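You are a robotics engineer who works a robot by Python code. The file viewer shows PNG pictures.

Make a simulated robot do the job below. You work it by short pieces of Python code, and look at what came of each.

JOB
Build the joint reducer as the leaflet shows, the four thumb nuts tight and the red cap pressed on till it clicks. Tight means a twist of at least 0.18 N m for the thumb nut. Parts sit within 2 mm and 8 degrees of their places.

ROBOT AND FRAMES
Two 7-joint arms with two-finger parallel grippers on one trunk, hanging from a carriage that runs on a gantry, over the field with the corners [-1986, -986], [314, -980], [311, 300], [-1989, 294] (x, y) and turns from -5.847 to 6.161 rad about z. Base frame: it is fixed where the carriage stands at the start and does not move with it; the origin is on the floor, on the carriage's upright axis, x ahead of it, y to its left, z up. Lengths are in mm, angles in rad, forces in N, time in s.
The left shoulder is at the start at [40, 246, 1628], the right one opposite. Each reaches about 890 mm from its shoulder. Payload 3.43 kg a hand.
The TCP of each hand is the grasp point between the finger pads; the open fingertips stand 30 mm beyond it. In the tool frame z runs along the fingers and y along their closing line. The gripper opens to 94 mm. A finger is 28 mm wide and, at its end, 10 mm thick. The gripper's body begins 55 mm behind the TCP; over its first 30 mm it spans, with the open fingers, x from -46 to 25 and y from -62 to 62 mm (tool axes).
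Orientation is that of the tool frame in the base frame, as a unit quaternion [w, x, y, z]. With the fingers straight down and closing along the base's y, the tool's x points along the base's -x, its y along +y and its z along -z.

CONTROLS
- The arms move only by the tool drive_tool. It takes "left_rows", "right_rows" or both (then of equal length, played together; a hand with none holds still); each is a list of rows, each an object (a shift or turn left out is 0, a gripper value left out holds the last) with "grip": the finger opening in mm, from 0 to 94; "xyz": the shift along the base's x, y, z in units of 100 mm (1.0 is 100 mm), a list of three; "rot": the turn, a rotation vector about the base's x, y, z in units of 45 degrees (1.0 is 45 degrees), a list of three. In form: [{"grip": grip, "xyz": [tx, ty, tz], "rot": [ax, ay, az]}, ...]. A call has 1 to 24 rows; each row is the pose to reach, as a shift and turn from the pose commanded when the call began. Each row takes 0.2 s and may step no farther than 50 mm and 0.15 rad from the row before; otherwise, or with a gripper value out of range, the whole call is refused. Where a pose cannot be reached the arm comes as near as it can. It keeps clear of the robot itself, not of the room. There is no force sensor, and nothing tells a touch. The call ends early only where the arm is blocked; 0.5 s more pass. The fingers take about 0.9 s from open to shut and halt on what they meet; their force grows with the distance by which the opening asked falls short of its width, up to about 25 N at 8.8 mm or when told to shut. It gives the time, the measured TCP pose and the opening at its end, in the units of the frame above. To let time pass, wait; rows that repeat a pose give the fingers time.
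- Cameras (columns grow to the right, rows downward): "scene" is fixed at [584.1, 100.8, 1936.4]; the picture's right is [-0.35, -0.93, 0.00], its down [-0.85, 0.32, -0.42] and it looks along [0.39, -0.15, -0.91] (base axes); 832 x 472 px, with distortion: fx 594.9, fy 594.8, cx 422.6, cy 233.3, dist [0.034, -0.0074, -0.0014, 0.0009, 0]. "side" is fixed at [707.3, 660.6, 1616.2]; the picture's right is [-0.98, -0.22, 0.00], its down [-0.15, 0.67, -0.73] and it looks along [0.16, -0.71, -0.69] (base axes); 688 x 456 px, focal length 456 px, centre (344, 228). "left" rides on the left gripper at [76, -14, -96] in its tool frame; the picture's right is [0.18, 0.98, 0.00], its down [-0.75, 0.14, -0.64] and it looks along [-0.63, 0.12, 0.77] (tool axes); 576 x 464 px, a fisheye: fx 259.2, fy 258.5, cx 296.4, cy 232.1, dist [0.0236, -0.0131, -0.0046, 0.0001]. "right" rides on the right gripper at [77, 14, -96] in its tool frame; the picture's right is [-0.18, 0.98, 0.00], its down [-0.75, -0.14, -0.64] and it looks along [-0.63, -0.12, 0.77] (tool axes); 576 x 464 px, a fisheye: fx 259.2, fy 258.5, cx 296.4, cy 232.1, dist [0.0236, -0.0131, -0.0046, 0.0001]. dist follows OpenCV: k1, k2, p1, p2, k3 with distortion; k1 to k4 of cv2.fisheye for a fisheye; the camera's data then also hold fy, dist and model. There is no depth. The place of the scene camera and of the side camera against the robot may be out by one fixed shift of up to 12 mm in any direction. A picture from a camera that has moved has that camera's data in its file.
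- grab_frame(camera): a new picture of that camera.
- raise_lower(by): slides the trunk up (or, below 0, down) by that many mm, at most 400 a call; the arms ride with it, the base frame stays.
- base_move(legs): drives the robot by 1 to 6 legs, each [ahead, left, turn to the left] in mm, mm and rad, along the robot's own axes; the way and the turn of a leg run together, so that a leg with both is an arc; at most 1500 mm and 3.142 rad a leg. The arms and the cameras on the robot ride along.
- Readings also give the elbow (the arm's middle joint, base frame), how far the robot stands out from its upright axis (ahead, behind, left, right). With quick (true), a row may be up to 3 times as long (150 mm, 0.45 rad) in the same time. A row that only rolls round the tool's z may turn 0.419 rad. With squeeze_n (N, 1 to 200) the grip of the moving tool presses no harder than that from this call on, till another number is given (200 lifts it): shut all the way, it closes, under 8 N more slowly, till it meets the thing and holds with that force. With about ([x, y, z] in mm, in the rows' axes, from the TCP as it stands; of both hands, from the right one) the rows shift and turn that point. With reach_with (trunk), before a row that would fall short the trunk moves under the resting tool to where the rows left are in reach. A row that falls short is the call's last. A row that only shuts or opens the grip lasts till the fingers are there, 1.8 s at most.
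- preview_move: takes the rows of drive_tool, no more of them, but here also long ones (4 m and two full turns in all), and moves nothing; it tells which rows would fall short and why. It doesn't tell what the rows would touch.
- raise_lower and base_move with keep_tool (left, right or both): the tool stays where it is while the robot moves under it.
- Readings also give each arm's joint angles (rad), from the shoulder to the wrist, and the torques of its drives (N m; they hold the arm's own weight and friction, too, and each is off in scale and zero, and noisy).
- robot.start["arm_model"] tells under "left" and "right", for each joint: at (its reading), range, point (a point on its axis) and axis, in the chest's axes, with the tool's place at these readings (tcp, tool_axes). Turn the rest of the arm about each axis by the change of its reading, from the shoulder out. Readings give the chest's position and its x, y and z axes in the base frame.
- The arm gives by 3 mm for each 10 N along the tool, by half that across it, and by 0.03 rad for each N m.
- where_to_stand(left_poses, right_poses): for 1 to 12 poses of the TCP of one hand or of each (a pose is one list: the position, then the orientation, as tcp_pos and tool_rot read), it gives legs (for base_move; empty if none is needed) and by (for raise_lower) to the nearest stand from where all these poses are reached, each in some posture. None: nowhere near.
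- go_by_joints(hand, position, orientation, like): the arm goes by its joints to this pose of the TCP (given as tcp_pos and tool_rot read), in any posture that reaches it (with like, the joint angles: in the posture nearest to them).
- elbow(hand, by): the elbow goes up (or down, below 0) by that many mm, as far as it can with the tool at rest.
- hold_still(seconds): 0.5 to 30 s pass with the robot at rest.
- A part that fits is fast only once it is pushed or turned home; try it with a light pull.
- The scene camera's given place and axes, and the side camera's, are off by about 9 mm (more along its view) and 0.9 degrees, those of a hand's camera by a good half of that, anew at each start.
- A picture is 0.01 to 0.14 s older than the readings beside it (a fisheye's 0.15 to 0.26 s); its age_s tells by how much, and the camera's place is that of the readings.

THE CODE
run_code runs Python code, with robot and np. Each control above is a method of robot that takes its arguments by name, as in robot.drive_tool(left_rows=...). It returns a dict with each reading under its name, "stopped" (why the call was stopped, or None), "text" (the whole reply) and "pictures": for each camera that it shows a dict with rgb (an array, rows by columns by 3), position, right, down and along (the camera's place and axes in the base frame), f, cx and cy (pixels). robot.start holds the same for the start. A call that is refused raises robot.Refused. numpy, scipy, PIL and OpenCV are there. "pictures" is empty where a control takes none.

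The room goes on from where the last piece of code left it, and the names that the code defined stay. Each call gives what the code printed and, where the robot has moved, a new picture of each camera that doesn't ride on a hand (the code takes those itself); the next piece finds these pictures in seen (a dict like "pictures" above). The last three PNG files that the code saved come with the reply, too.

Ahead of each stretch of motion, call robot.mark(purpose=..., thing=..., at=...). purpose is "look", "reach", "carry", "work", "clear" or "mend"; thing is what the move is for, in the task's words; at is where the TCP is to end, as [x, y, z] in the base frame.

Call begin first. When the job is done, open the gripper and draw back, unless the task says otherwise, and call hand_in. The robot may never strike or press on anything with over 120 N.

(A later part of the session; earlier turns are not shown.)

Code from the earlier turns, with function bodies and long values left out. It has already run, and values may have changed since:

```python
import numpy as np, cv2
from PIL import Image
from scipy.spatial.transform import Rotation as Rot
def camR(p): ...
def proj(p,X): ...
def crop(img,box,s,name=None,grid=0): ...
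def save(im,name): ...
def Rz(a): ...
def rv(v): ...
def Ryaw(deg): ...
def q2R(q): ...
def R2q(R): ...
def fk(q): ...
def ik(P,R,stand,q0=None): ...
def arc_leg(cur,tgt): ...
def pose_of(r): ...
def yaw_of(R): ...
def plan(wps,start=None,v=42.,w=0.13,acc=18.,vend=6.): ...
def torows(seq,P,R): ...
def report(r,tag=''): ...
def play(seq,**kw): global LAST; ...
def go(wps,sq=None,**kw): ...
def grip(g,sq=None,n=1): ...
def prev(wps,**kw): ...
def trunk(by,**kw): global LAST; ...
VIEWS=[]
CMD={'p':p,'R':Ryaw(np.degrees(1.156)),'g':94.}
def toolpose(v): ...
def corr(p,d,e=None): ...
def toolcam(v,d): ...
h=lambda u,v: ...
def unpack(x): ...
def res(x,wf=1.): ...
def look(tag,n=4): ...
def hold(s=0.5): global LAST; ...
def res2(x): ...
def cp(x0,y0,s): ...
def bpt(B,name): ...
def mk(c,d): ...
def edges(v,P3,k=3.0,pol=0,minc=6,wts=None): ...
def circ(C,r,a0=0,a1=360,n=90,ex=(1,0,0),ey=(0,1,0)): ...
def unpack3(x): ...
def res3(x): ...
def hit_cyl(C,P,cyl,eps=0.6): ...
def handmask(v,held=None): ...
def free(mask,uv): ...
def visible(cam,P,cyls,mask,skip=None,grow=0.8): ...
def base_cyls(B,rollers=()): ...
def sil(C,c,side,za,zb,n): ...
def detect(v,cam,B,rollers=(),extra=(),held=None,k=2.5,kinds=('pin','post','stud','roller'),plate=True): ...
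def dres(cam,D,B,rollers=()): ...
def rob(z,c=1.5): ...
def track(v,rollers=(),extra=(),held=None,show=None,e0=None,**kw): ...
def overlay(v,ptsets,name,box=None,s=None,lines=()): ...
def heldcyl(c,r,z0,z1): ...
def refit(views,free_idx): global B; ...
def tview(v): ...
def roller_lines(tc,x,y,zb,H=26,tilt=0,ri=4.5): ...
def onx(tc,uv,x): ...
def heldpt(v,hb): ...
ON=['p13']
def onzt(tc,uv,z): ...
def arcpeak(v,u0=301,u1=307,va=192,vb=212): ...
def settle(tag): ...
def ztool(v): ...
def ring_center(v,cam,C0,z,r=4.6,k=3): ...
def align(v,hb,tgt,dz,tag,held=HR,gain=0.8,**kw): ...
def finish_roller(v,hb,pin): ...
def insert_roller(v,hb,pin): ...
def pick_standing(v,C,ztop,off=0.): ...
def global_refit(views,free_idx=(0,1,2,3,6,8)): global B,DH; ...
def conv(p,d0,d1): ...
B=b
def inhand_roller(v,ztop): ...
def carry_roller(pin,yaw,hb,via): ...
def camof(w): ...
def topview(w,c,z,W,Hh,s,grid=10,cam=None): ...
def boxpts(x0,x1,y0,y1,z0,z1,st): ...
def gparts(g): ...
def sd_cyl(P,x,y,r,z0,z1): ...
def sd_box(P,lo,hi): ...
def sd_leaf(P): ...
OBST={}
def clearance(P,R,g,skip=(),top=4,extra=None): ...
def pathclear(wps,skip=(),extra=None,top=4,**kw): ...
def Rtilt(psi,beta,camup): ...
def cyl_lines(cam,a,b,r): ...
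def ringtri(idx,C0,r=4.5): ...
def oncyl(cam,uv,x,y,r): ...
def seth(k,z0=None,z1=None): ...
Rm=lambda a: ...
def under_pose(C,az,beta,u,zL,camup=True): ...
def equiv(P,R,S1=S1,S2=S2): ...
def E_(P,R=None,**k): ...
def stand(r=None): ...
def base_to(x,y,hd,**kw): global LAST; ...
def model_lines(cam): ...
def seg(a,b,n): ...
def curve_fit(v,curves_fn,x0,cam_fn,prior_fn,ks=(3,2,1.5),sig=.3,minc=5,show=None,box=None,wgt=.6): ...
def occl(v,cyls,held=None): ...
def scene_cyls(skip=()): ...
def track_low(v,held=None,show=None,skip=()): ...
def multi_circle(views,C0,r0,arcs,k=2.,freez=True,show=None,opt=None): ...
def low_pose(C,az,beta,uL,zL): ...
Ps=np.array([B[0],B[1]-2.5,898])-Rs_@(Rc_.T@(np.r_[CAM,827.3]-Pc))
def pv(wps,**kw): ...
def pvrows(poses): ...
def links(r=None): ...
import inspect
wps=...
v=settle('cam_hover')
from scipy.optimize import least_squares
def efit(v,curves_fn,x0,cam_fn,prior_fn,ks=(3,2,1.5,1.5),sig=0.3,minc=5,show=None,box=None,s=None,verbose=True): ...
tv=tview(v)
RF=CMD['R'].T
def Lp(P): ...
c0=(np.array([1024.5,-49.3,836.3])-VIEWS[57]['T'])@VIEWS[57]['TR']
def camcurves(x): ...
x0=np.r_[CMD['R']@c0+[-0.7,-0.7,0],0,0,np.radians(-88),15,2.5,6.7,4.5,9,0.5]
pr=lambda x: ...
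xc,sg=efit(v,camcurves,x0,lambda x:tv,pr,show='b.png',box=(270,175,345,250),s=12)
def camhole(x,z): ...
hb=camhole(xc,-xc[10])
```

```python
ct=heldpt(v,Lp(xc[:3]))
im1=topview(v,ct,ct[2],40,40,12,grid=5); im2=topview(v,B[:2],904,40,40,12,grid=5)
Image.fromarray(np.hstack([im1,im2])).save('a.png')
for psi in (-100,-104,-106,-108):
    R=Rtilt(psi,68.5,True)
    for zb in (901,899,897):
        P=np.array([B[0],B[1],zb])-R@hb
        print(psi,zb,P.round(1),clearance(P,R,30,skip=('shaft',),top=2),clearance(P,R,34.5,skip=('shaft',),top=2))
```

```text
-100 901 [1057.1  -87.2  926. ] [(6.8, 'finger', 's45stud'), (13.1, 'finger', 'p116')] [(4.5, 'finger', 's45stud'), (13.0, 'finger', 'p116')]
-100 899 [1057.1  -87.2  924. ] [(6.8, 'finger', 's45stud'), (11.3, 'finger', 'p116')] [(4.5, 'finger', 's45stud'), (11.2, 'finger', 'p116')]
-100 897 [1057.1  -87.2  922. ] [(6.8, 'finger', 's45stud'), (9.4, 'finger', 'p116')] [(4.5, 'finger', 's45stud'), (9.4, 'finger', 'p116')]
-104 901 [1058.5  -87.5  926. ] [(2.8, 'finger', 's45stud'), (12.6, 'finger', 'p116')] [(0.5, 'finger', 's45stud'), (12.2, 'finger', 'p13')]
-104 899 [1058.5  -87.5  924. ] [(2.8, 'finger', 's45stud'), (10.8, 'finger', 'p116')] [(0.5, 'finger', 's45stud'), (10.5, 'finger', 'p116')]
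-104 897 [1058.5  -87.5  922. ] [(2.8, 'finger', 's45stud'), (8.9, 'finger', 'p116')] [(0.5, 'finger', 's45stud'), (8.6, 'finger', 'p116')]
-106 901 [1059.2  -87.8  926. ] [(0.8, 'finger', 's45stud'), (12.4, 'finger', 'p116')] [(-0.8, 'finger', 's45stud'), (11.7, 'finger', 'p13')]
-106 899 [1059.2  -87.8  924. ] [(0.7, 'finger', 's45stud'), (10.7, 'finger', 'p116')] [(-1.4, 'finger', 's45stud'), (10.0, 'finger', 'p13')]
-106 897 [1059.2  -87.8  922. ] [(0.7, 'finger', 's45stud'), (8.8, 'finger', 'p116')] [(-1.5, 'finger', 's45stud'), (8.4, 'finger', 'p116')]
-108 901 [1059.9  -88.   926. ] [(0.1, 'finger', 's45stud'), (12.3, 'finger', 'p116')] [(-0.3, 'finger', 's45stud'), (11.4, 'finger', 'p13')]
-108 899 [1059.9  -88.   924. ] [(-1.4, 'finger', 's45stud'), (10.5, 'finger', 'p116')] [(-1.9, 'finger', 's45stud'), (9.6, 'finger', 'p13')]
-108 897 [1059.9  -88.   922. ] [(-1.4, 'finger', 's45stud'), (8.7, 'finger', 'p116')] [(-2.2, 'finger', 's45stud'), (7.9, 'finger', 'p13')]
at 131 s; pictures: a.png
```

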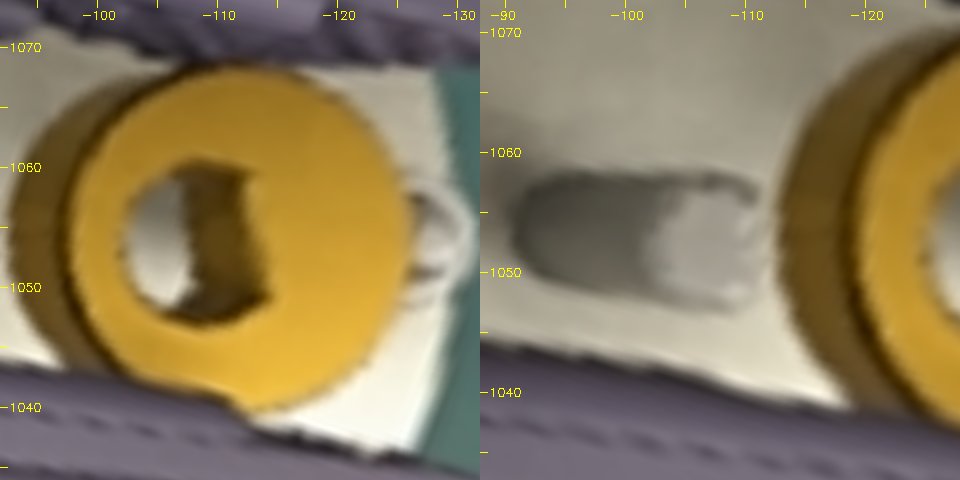

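```python
HC=np.r_[Lp(circ(xc[:3],16.5,n=16)),Lp(circ(xc[:3]-[0,0,9.6],16.5,n=16))]
track(v,rollers=ON,held=HC,show='a.png')
print(heldpt(v,hb))
for psi,beta in ((-107,66),(-107,65),(-108,65),(-108,64)):
    R=Rtilt(psi,beta,True)
    for zb in (900,899,898):
        P=np.array([B[0],B[1],zb])-R@hb
        print(psi,beta,zb,P.round(1),clearance(P,R,30,skip=('shaft',),top=2),clearance(P,R,34.5,skip=('shaft',),top=2))
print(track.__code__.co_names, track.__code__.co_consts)
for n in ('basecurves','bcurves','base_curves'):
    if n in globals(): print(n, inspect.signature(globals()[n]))
```

```text
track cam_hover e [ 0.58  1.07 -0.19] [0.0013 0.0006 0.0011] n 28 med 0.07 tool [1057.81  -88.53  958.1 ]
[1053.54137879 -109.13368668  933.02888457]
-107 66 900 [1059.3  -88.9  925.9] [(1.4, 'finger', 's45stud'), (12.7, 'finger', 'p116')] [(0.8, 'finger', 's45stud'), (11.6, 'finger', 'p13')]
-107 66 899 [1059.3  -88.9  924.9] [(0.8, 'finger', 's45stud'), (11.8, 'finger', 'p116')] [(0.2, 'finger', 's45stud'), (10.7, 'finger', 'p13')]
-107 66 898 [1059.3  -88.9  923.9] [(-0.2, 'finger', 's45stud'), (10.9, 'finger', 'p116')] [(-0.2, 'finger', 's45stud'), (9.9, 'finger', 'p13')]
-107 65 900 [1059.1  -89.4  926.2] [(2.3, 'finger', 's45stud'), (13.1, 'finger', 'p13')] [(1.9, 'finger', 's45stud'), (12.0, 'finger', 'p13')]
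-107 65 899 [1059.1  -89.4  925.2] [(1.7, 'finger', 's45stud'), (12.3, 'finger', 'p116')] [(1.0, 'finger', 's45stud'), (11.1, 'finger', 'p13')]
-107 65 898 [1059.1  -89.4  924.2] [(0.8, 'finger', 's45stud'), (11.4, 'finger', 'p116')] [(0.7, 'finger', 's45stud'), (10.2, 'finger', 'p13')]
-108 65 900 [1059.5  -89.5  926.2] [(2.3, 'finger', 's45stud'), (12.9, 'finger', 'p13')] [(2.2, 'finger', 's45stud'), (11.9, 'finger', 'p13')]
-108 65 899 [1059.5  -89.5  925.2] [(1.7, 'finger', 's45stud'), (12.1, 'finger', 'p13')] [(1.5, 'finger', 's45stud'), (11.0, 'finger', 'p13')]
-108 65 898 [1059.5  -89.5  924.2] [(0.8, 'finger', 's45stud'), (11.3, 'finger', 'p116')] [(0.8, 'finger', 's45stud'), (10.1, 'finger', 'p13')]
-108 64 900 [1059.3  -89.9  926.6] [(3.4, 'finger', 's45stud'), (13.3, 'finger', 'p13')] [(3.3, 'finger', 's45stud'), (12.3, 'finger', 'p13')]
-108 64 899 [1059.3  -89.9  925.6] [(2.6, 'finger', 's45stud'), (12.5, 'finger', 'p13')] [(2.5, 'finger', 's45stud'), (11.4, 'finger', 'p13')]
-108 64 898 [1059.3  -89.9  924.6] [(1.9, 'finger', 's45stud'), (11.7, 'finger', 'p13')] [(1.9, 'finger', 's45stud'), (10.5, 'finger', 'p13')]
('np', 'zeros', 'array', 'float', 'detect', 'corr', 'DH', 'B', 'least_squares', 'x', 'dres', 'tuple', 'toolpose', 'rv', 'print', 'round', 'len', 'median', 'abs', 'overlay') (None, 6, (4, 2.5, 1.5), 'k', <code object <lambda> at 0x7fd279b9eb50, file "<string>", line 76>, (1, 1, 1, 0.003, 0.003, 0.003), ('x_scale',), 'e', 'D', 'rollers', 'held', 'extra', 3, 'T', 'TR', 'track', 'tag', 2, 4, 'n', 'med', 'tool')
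at 131 s; pictures: a.png
```

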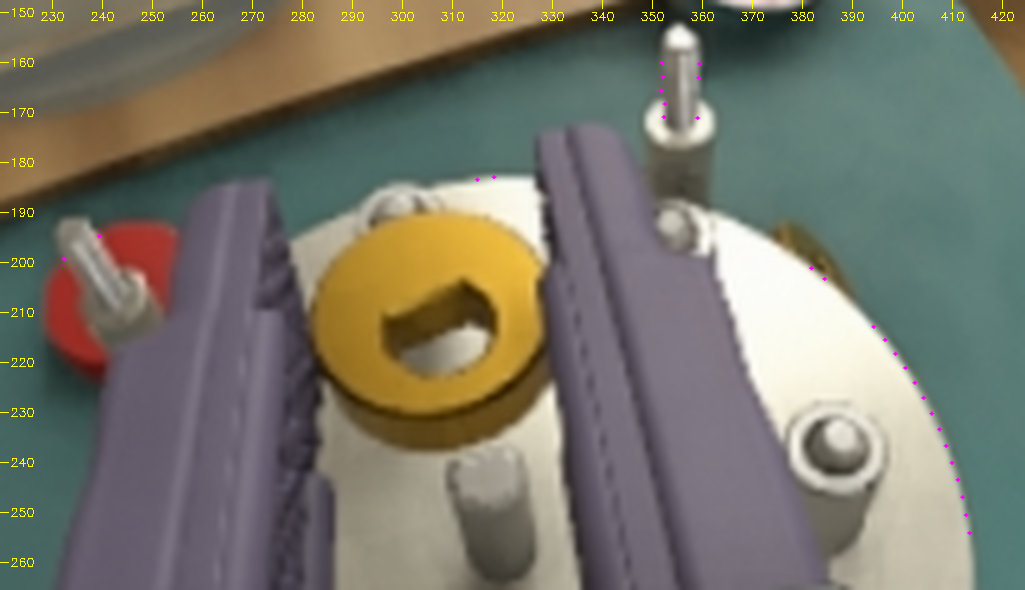

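```python
Rn=Rtilt(-107.5,65,True)
Pn=np.array([B[0],B[1],908.5])-Rn@hb-np.array([1.0,0.3,0.6])
wps=[dict(p=Pn,R=Rn,v=14)]
prev(wps)
go(wps,vend=4)
v=settle('cam_over'); track(v,rollers=ON,held=HC)
print('hole bottom',heldpt(v,hb)-[B[0],B[1],904], 'tool-cmd',v['T']-CMD['p'])
cam=camof(v)
sh=cyl_lines(cam,[B[0],B[1],873.1],[B[0],B[1],904],6)
tv=tview(v)
overlay(v,[proj(tv,hb[None])],'a.png',box=(255,170,365,270),s=9,lines=sh+[proj(tv,c[0]) for c in camcurves(xc)])
crop(v['rgb'],(255,170,365,270),9,'b.png')
crop(v['rgb'],(0,0,576,464),2,'c.png')
```

```text
4 rows: every row is in reach
[4 rows] t 132.4 tcp [1058.9  -91.2  934.3] err [ 0.6 -1.5  0.2] rerr [-0.004  0.004 -0.001] gap 28.9 q [ 0.18  1.4  -2.18  0.77 -0.99  0.8   1.21] tq [-3.14, 24.73, -5.58, -4.5, -1.45, -0.41, 0.07] chest 1296.7 
look cam_over 59 n 4 of 5 tcp [1059.33  -90.54  935.12] err [ 1.03 -0.81  0.98] [-0.0018  0.0008  0.0005]
track cam_over e [ 0.71  1.4  -0.68] [0.0025 0.0003 0.0005] n 104 med 0.2 tool [1060.04  -89.14  934.44]
hole bottom [0.73354525 0.30224465 4.19479776] tool-cmd [1.74192215 0.58937889 0.30172799]
at 133 s; pictures: scene, side, a.png, b.png, c.png
```

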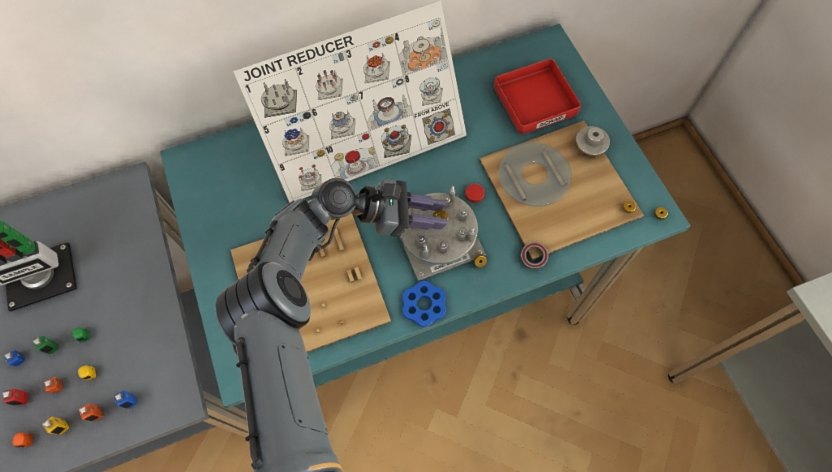

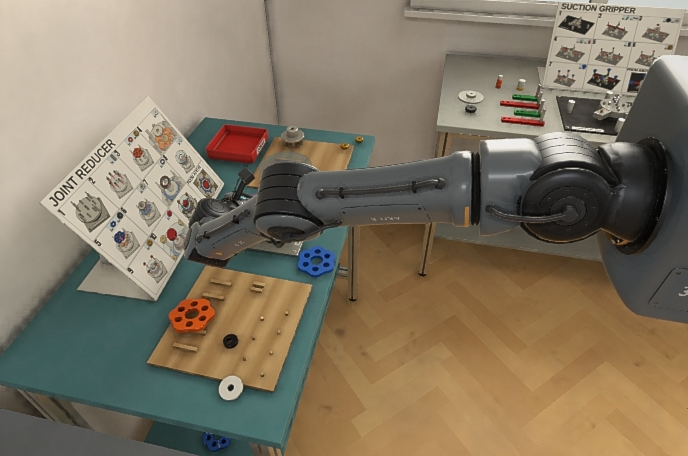

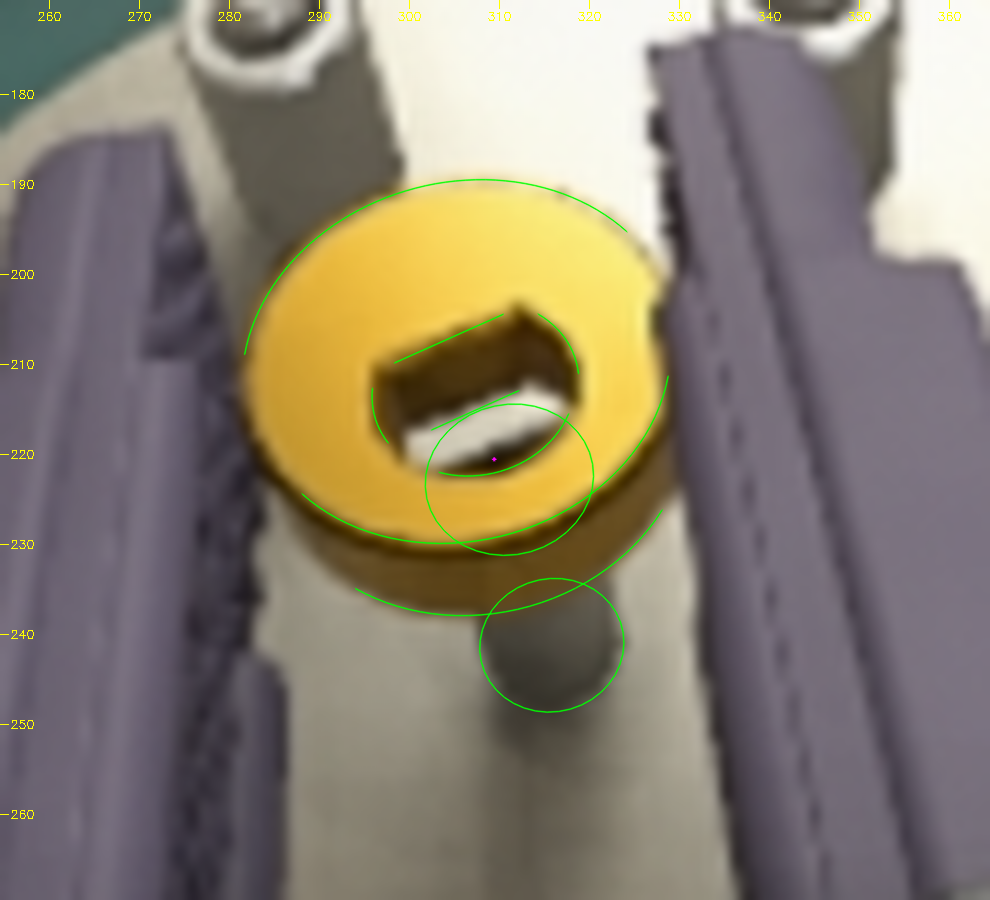

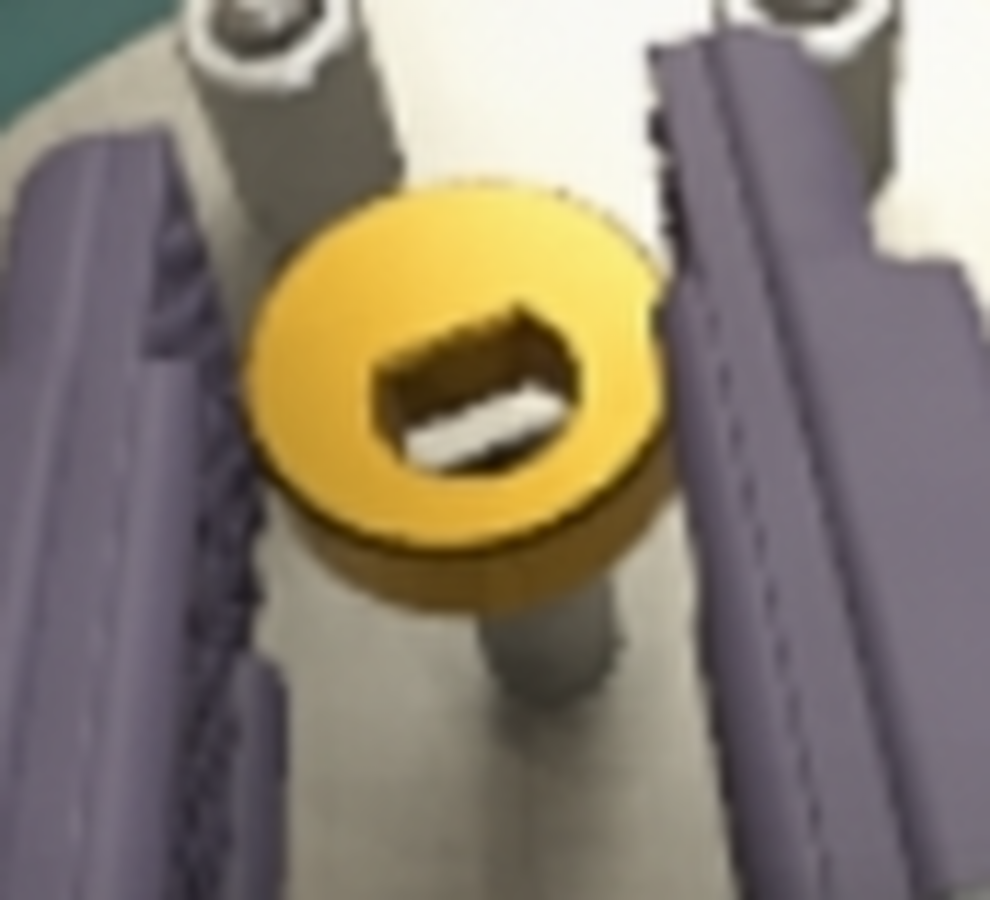

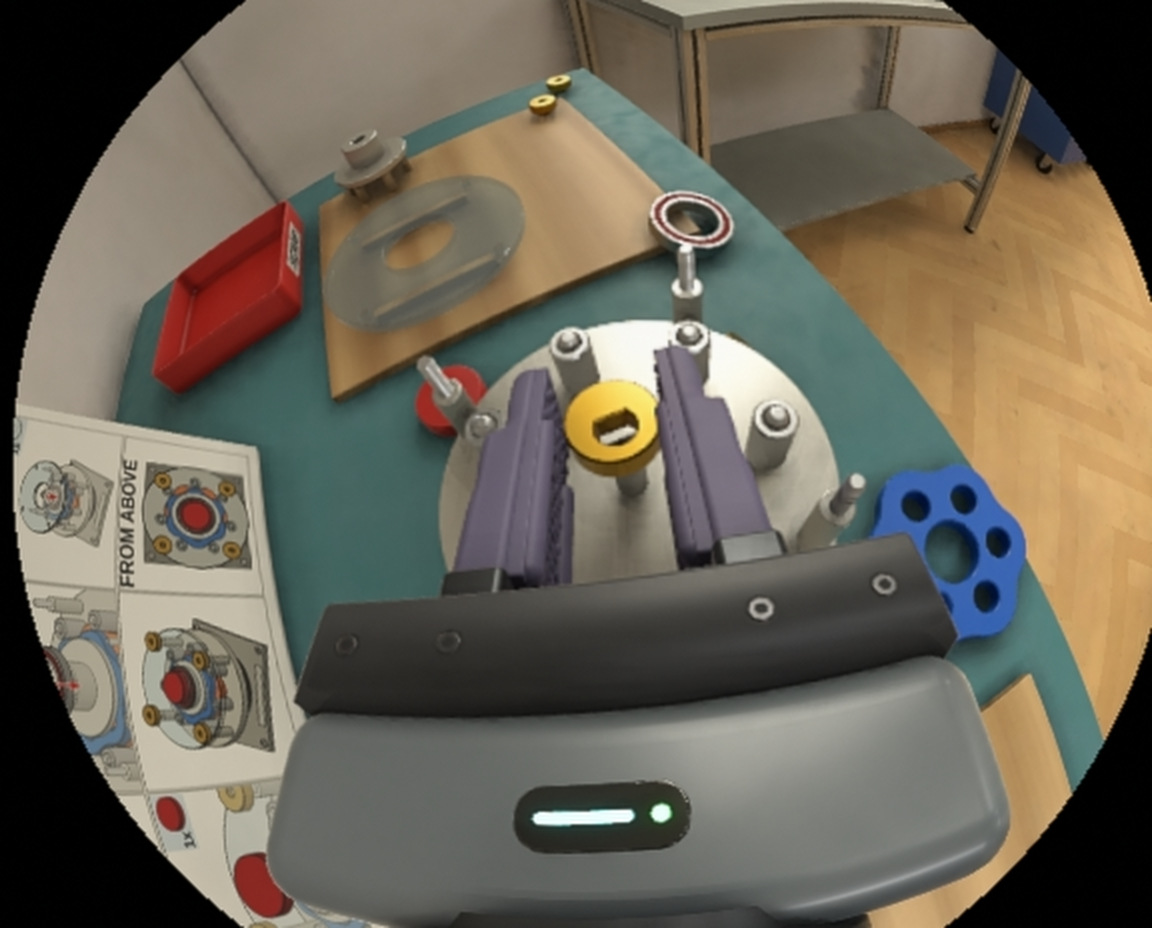

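```python
go([dict(p=CMD['p']+[-0.7,-0.2,-3],v=4),dict(p=CMD['p']+[-0.7,-0.2,-9.3],v=4)],vend=3)
v=settle('cam_on'); track(v,rollers=ON,held=HC)
print('hole bottom',heldpt(v,hb)-[B[0],B[1],904], 'tool-cmd',v['T']-CMD['p'])
cam=camof(v)
sh=cyl_lines(cam,[B[0],B[1],873.1],[B[0],B[1],904],6)
tv=tview(v)
overlay(v,[proj(tv,hb[None])],'a.png',box=(255,170,365,270),s=9,lines=sh+[proj(tv,c[0]) for c in camcurves(xc)])
crop(v['rgb'],(255,170,365,270),9,'b.png')
```

```text
[3 rows] t 133.8 tcp [1057.2  -91.4  925.4] err [-0.4 -1.5  0.6] rerr [-0.005 -0.001  0.002] gap 28.9 q [ 0.16  1.38 -2.18  0.75 -0.98  0.81  1.23] tq [-2.64, 23.53, -5.13, -4.14, -1.37, -0.16, 0.1] chest 1296.7 
look cam_on 60 n 4 of 5 tcp [1056.08  -90.87  925.49] err [-1.52 -0.95  0.65] [-0.0048 -0.0001  0.0015]
track cam_on e [2.59 1.54 0.  ] [ 0.0024 -0.0003  0.0013] n 132 med 0.2 tool [1058.67  -89.33  925.49]
hole bottom [-0.56896393  0.01650513 -4.70530768] tool-cmd [1.06919193 0.59659839 0.65371938]
at 134 s; pictures: scene, side, a.png, b.png
```

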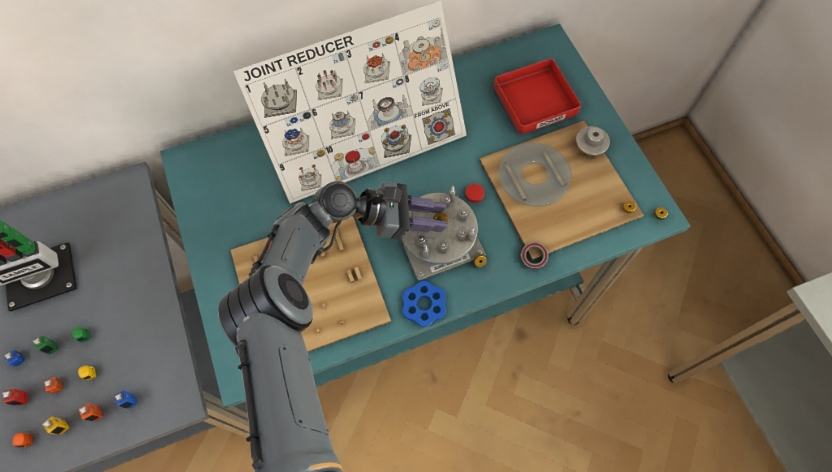

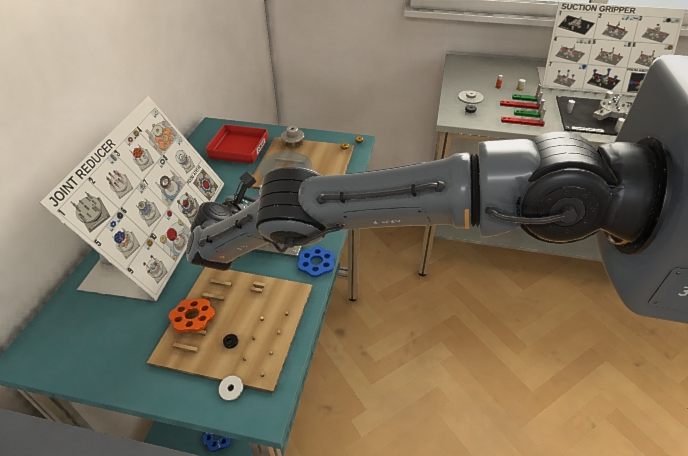

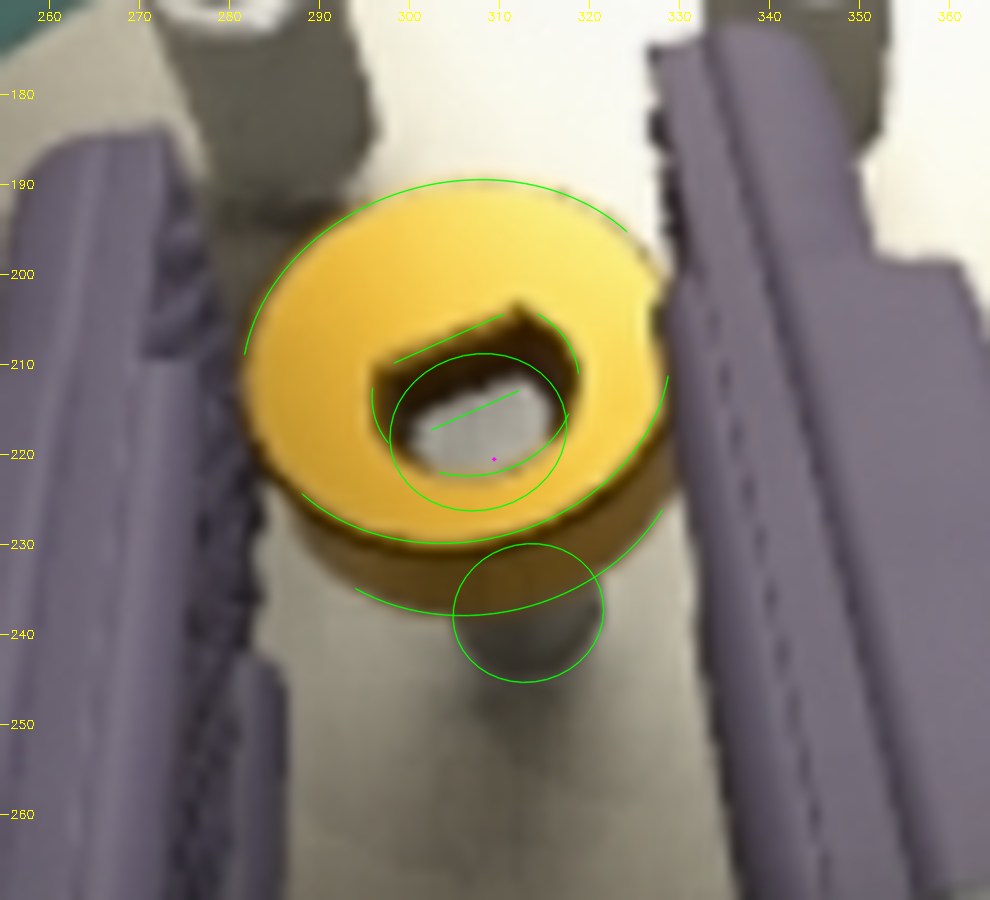

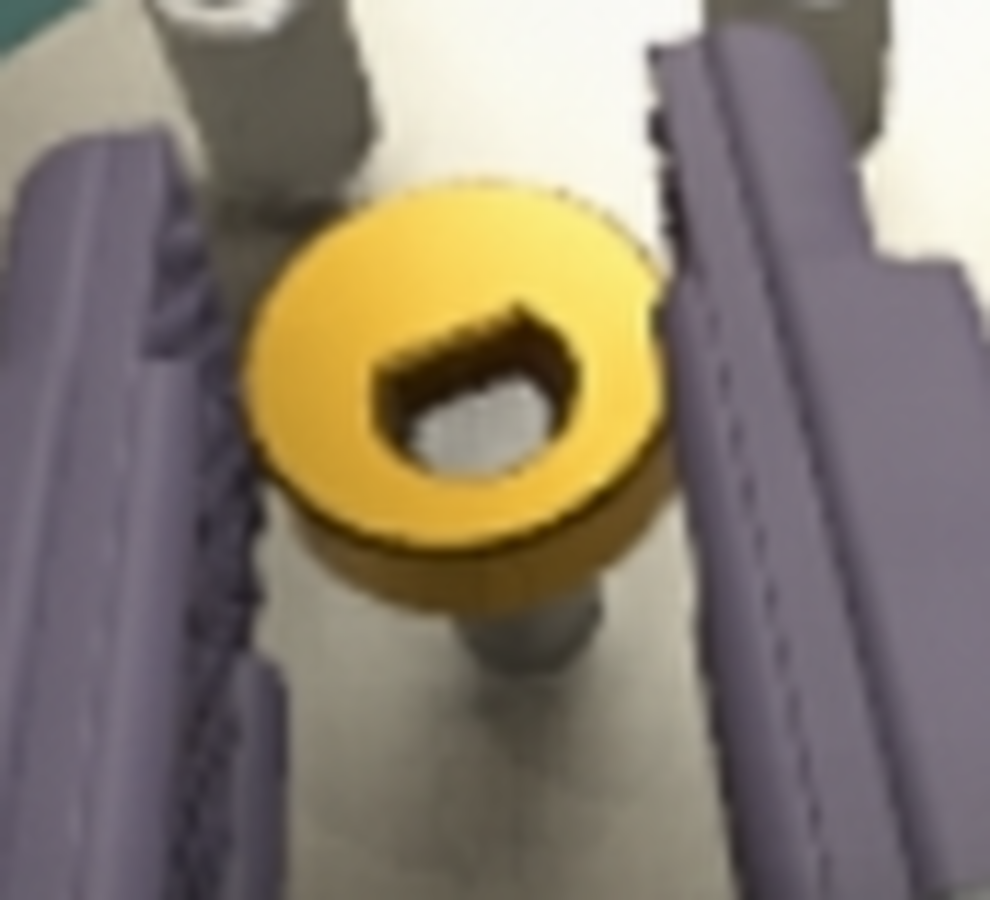

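```python
robot.mark(purpose='clear',thing='brass cam',at=CMD['p'].round(1).tolist())
grip(34.5)
v=settle('cam_rel'); track(v,rollers=ON,held=HC)
cam=camof(v)
cc=np.array([B[0],B[1]-2.6,873.1])
overlay(v,[proj(cam,cc[None])],'a.png',box=(255,170,365,280),s=8,lines=cyl_lines(cam,cc,cc+[0,0,9.5],15)+cyl_lines(cam,[B[0],B[1],882.6],[B[0],B[1],904],6))
```

```text
[1 rows] t 135.1 tcp [1057.2  -91.3  925.3] err [-0.4 -1.4  0.5] rerr [-0.005  0.001  0.004] gap 34.7 q [ 0.16  1.38 -2.18  0.76 -0.98  0.81  1.23] tq [-3.55, 23.66, -5.14, -4.1, -1.16, -0.35, 0.1] chest 1296.7 
look cam_rel 61 n 4 of 5 tcp [1056.21  -90.74  925.47] err [-1.39 -0.81  0.63] [-0.0045 -0.0003  0.0016]
track cam_rel e [ 2.56  1.47 -0.1 ] [ 0.0026 -0.0002  0.0016] n 128 med 0.19 tool [1058.76  -89.27  925.38]
at 136 s; pictures: scene, side, a.png
```

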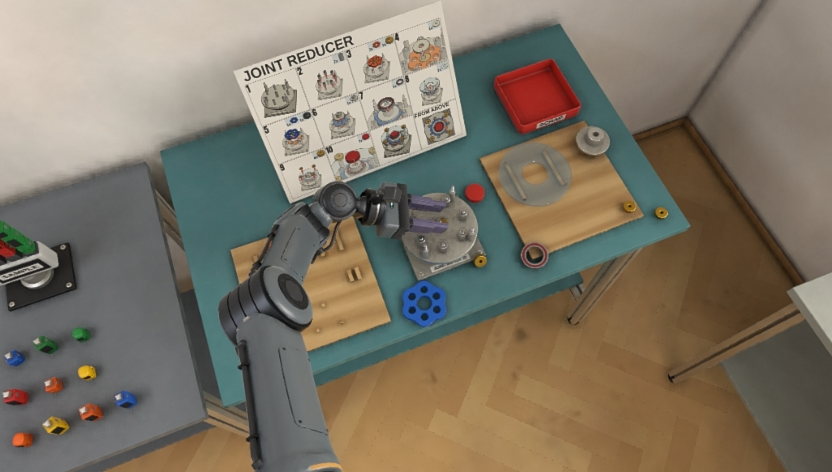

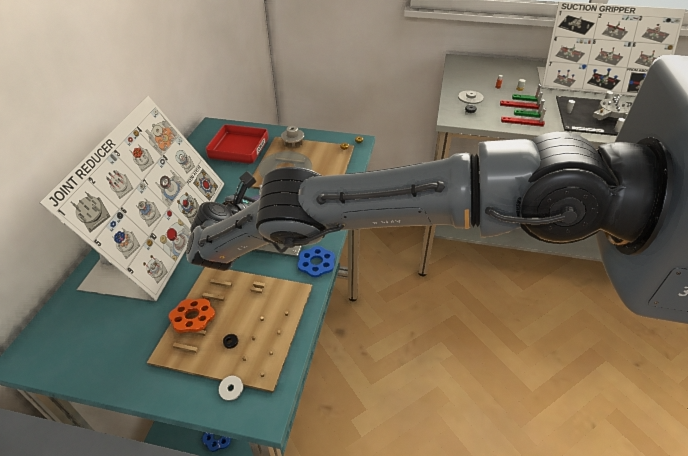

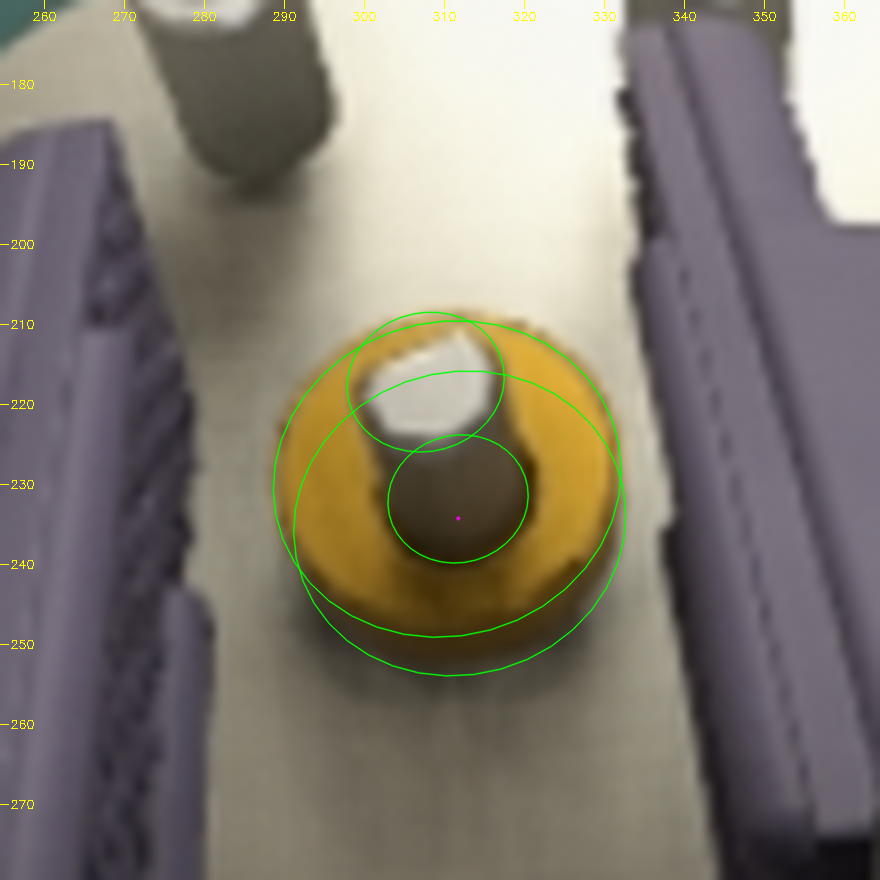

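```python
OBST['cam']=('cyl',B[0],B[1]-2.8,15,873,883)
print([(i,w['tag']) for i,w in enumerate(VIEWS)])
def vis(w,P):
    c=camof(w); uv=proj(c,np.array(P,float)); d=np.array(P)-c['position']
    return uv,np.linalg.norm(d),np.degrees(np.arccos(-d[2]/np.linalg.norm(d)))
for nm,P in (('orange',(1142,188,845)),('blue',(930,-29,830))):
    print(nm)
    for i,w in enumerate(VIEWS):
        uv,d,a=vis(w,P)
        if 40<uv[0]<536 and 20<uv[1]<300 and np.hypot(uv[0]-296,uv[1]-232)<260 and d<400: print('  ',i,w['tag'],uv.round(),round(d),round(a))
```

```text
[(0, 'start2'), (1, 'hi1'), (2, 'lo1'), (3, 'pre_r4'), (4, 'pre_r4b'), (5, 'pre_r4c'), (6, 'at_r4'), (7, 'held_r4'), (8, 'way1'), (9, 'hover1'), (10, 'hov_p13'), (11, 'in_p13'), (12, 'seat_p13'), (13, 'rel_p13'), (14, 'pre_r2'), (15, 'held_r2'), (16, 'hov_p64'), (17, 'al_p64'), (18, 'rel_p64'), (19, 'over_r1'), (20, 'pre_r1'), (21, 'held_r1'), (22, 'hov_p116'), (23, 'al_p116'), (24, 'rel_p116'), (25, 'pre_r3'), (26, 'held'), (27, 'hov_p-39'), (28, 'al_p-39'), (29, 'rel_p-39'), (30, 'pre_r5'), (31, 'held'), (32, 'hov_p-141'), (33, 'al_p-141'), (34, 'rel_p-141'), (35, 'pre_rl'), (36, 'at_rl'), (37, 'held_rl'), (38, 'hov_p167'), (39, 'rel_p167'), (40, 'pre_base'), (41, 'post_base'), (42, 'pre_hid'), (43, 'near_hid'), (44, 'at_hid'), (45, 'held_hid'), (46, 'out_hid'), (47, 'hov_p-90'), (48, 'al_p-90'), (49, 'in_p-90'), (50, 'rel_p-90'), (51, 'pre_base'), (52, 'post_base'), (53, 'over_board'), (54, 'pre_cam'), (55, 'near_cam'), (56, 'at_cam'), (57, 'cam_gripped'), (58, 'cam_hover'), (59, 'cam_over'), (60, 'cam_on'), (61, 'cam_rel')]
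orange
   2 lo1 [148. 224.] 322 48
   3 pre_r4 [121. 271.] 293 59
   4 pre_r4b [121. 271.] 293 59
   5 pre_r4c [121. 271.] 293 59
   8 way1 [455. 193.] 333 45
   9 hover1 [526. 152.] 379 52
   14 pre_r2 [495. 243.] 273 58
   15 held_r2 [513. 271.] 258 65
   16 hov_p64 [507. 218.] 355 56
   17 al_p64 [506. 219.] 353 56
   18 rel_p64 [518. 237.] 337 61
   19 over_r1 [473. 109.] 310 38
   20 pre_r1 [534. 143.] 242 52
   22 hov_p116 [492. 246.] 376 58
   23 al_p116 [492. 247.] 374 58
   24 rel_p116 [502. 265.] 361 63
   39 rel_p167 [ 63. 177.] 389 61
   52 post_base [212. 168.] 293 27
   53 over_board [212. 168.] 293 27
blue
   22 hov_p116 [345.  30.] 218 11
   23 al_p116 [343.  30.] 215 11
   24 rel_p116 [352.  30.] 186 12
   27 hov_p-39 [400. 264.] 343 52
   28 al_p-39 [400. 265.] 340 52
   29 rel_p-39 [407. 282.] 323 56
   32 hov_p-141 [429. 186.] 283 40
   33 al_p-141 [430. 188.] 281 41
   34 rel_p-141 [441. 204.] 260 45
   35 pre_rl [445. 138.] 180 70
   36 at_rl [474. 158.] 153 76
   37 held_rl [476. 163.] 153 77
   42 pre_hid [225. 236.] 358 70
   43 near_hid [225. 263.] 334 76
   44 at_hid [223. 268.] 328 77
   45 held_hid [223. 267.] 327 77
   46 out_hid [240. 265.] 337 76
   47 hov_p-90 [405. 178.] 341 63
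   48 al_p-90 [404. 179.] 335 63
   49 in_p-90 [406. 184.] 333 64
   50 rel_p-90 [411. 199.] 325 67
   52 post_base [451.  36.] 326 32
   53 over_board [451.  36.] 326 32
   54 pre_cam [423. 244.] 191 30
   55 near_cam [449. 274.] 157 28
   56 at_cam [453. 288.] 152 27
   57 cam_gripped [453. 288.] 152 27
   59 cam_over [475. 274.] 260 32
   60 cam_on [478. 272.] 251 33
   61 cam_rel [478. 272.] 251 33
at 136 s; pictures: none, as the robot has not moved
```

```python
Image.fromarray(np.hstack([topview(VIEWS[i],(930,-29),830,120,120,4.5) for i in (23,24,54)])).save('a.png')
Image.fromarray(np.hstack([topview(VIEWS[i],(1142,188),845,130,130,4.2) for i in (53,19,8)])).save('b.png')
crop(VIEWS[53]['rgb'],(0,0,576,464),2,'c.png')
```

```text
at 136 s; pictures: a.png, b.png, c.png
```

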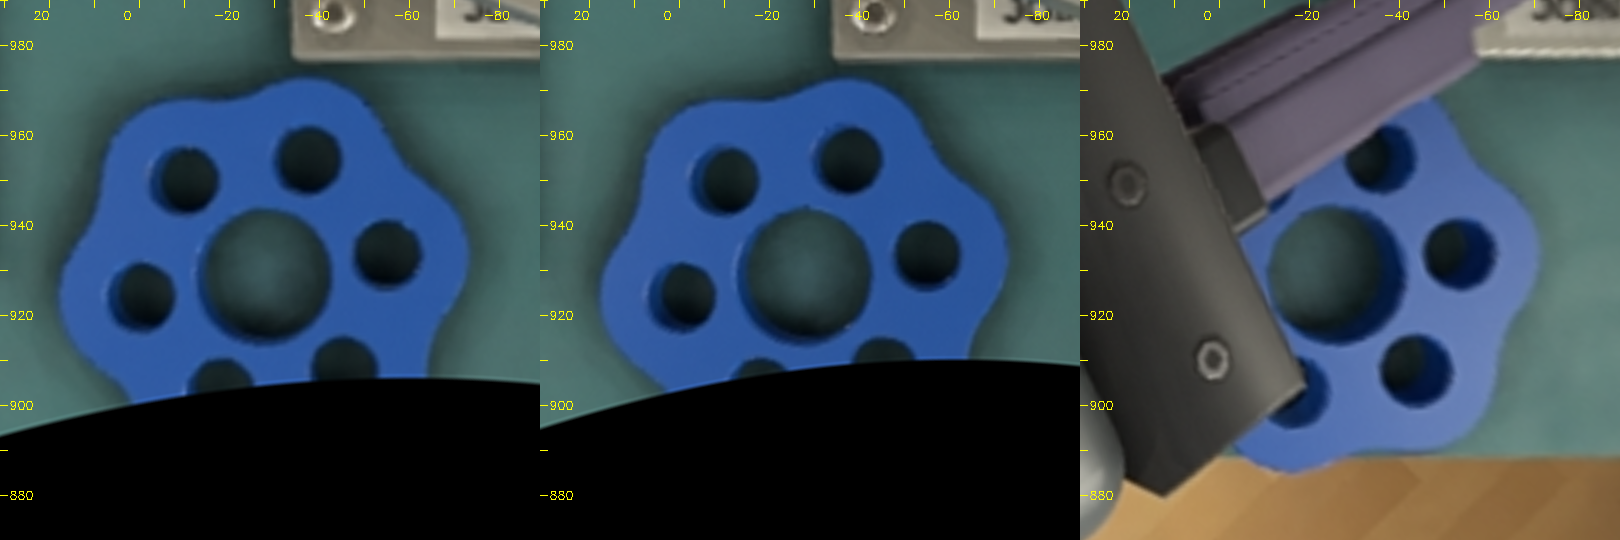

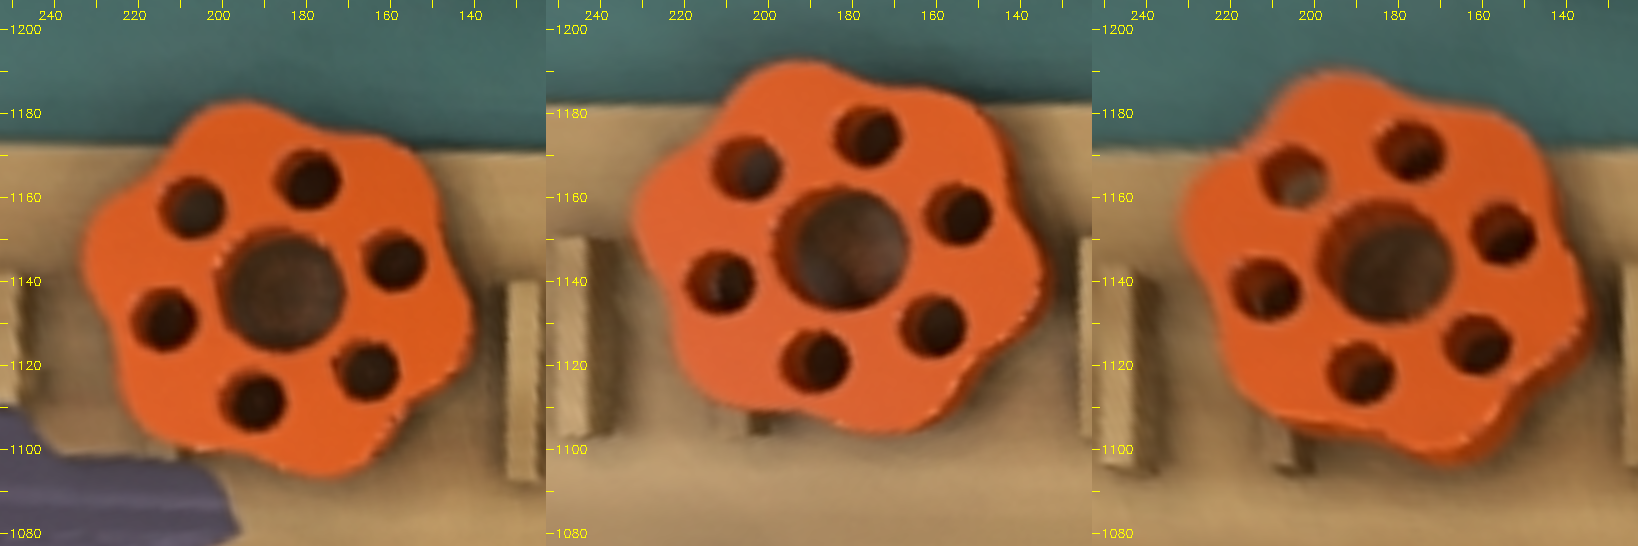

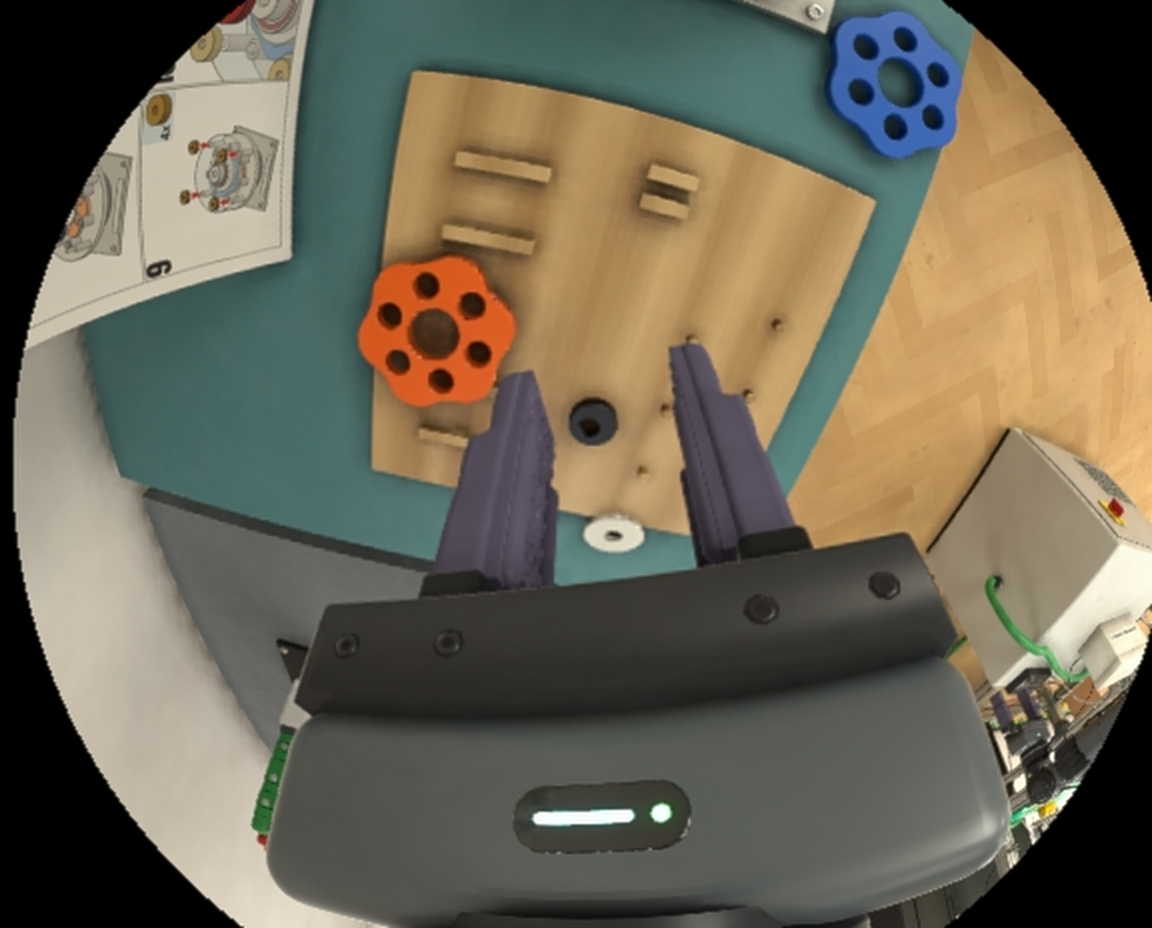

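```python
def cyc(e,rr,n=180,R=52.,N=7):
    """disc outline, a valley on +x"""
    t=np.linspace(0,2*np.pi,n,endpoint=False)
    c=np.stack([R*np.cos(t)-e*np.cos(N*t),R*np.sin(t)-e*np.sin(N*t)],1)
    d=np.stack([-R*np.sin(t)+e*N*np.sin(N*t),R*np.cos(t)-e*N*np.cos(N*t)],1); d/=np.linalg.norm(d,axis=1)[:,None]
    o=c-rr*np.stack([d[:,1],-d[:,0]],1)
    return np.c_[o,np.zeros(n)]
def discR(x): return Rot.from_rotvec([x[3],x[4],0]).as_matrix()@Rot.from_rotvec([0,0,x[5]]).as_matrix()
def disccurves(x,S,holeoff,f=lambda P:P,okf=None):
    e,rr,rc,Rh,rh=S[:5]; Rm=discR(x); T=lambda P:f(x[:3]+P@Rm.T)
    o={} if okf is None else dict(ok=okf)
    C=[(T(cyc(e,rr)),o),(T(circ([0,0,0],rc,n=60)),o)]
    for k in range(6):
        a=np.radians(holeoff+60*k); C.append((T(circ([Rh*np.cos(a),Rh*np.sin(a),0],rh,n=30)),o))
    return C
def notmask(w,held=None,grow=2):
    m=handmask(w,held) if held is not None else handmask(w)
    return m
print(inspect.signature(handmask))
m=handmask(VIEWS[54]) if len(inspect.signature(handmask).parameters)==1 else handmask(VIEWS[54],None)
print(type(m),getattr(m,'shape',None),getattr(m,'dtype',None), m.mean())
Image.fromarray((VIEWS[54]['rgb']*(0.4+0.6*(m[...,None]>0))).astype(np.uint8)).save('a.png')
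print([ (i,None if VIEWS[i].get('e') is None else np.round(VIEWS[i]['e'],3)) for i in (8,14,19,20,23,24,53,54,60)])
```

```text
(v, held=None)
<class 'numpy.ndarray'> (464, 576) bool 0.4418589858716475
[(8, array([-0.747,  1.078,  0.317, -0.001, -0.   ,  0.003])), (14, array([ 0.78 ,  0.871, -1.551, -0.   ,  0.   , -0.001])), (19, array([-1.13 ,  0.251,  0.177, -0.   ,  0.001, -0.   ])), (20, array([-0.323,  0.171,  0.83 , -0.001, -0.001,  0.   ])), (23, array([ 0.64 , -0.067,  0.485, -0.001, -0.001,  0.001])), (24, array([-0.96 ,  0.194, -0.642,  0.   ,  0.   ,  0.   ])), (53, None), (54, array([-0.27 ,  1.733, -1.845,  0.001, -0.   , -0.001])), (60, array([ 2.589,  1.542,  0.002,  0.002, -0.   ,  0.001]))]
at 136 s; pictures: a.png
```

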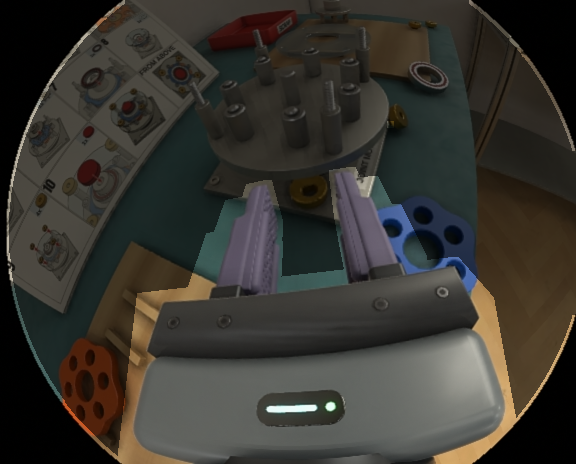

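```python
def okmask(w,held=None):
    m=handmask(w,held)
    def f(p,P):
        u=np.clip(np.round(p[:,0]).astype(int),0,575); vv=np.clip(np.round(p[:,1]).astype(int),0,463)
        return ~m[vv,u]&(p[:,1]>3)&(p[:,1]<460)
    return f
for i in (24,23,53,54):
    w=VIEWS[i]; cam=camof(w); okf=okmask(w)
    x0=np.r_[929,-27,829.5,0,0,np.radians(10),2.8,8.8,15.4,27.5,7.7]
    xb,sg=efit(w,lambda x:disccurves(x,x[6:],30,okf=okf),x0,lambda x:cam,lambda x:np.r_[(x[2]-829.5)/.3,x[3]/.02,x[4]/.02],ks=(4,3,2,1.5),show='a.png' if i==24 else ('b.png' if i==53 else None))
    print(i,xb.round(2),np.degrees(xb[3:6]).round(1))
```

```text
efit n 297 med 0.17 per [(120, -0.0), (58, 0.02), (29, 0.04), (27, -0.02), (5, -0.21), (8, -0.23), (25, 0.02), (25, 0.06)]
24 [928.46 -27.67 829.48   0.01  -0.     0.17   2.89   9.2   15.08  27.63   7.62] [ 0.6 -0.1  9.7]
efit n 325 med 0.16 per [(124, -0.01), (60, 0.01), (30, -0.01), (30, 0.02), (11, -0.06), (14, -0.1), (26, -0.05), (30, 0.02)]
23 [928.51 -27.73 829.5    0.02  -0.     0.17   2.88   9.14  15.06  27.69   7.56] [ 1.  -0.3  9.7]
efit n 419 med 0.1 per [(179, -0.0), (60, 0.0), (30, -0.02), (30, 0.0), (30, 0.05), (30, 0.01), (30, -0.03), (30, -0.04)]
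53 [929.24 -22.42 829.5   -0.01   0.01   0.17   2.87   9.62  15.08  27.46   7.59] [-0.4  0.3  9.7]
efit n 151 med 0.11 per [(68, 0.01), (23, 0.01), None, None, None, (30, -0.02), (30, 0.0), None]
54 [928.55 -26.39 829.52   0.01  -0.01   0.17   2.88   9.3   15.38  27.75   8.02] [ 0.3 -0.5 10. ]
at 136 s; pictures: a.png, b.png
```

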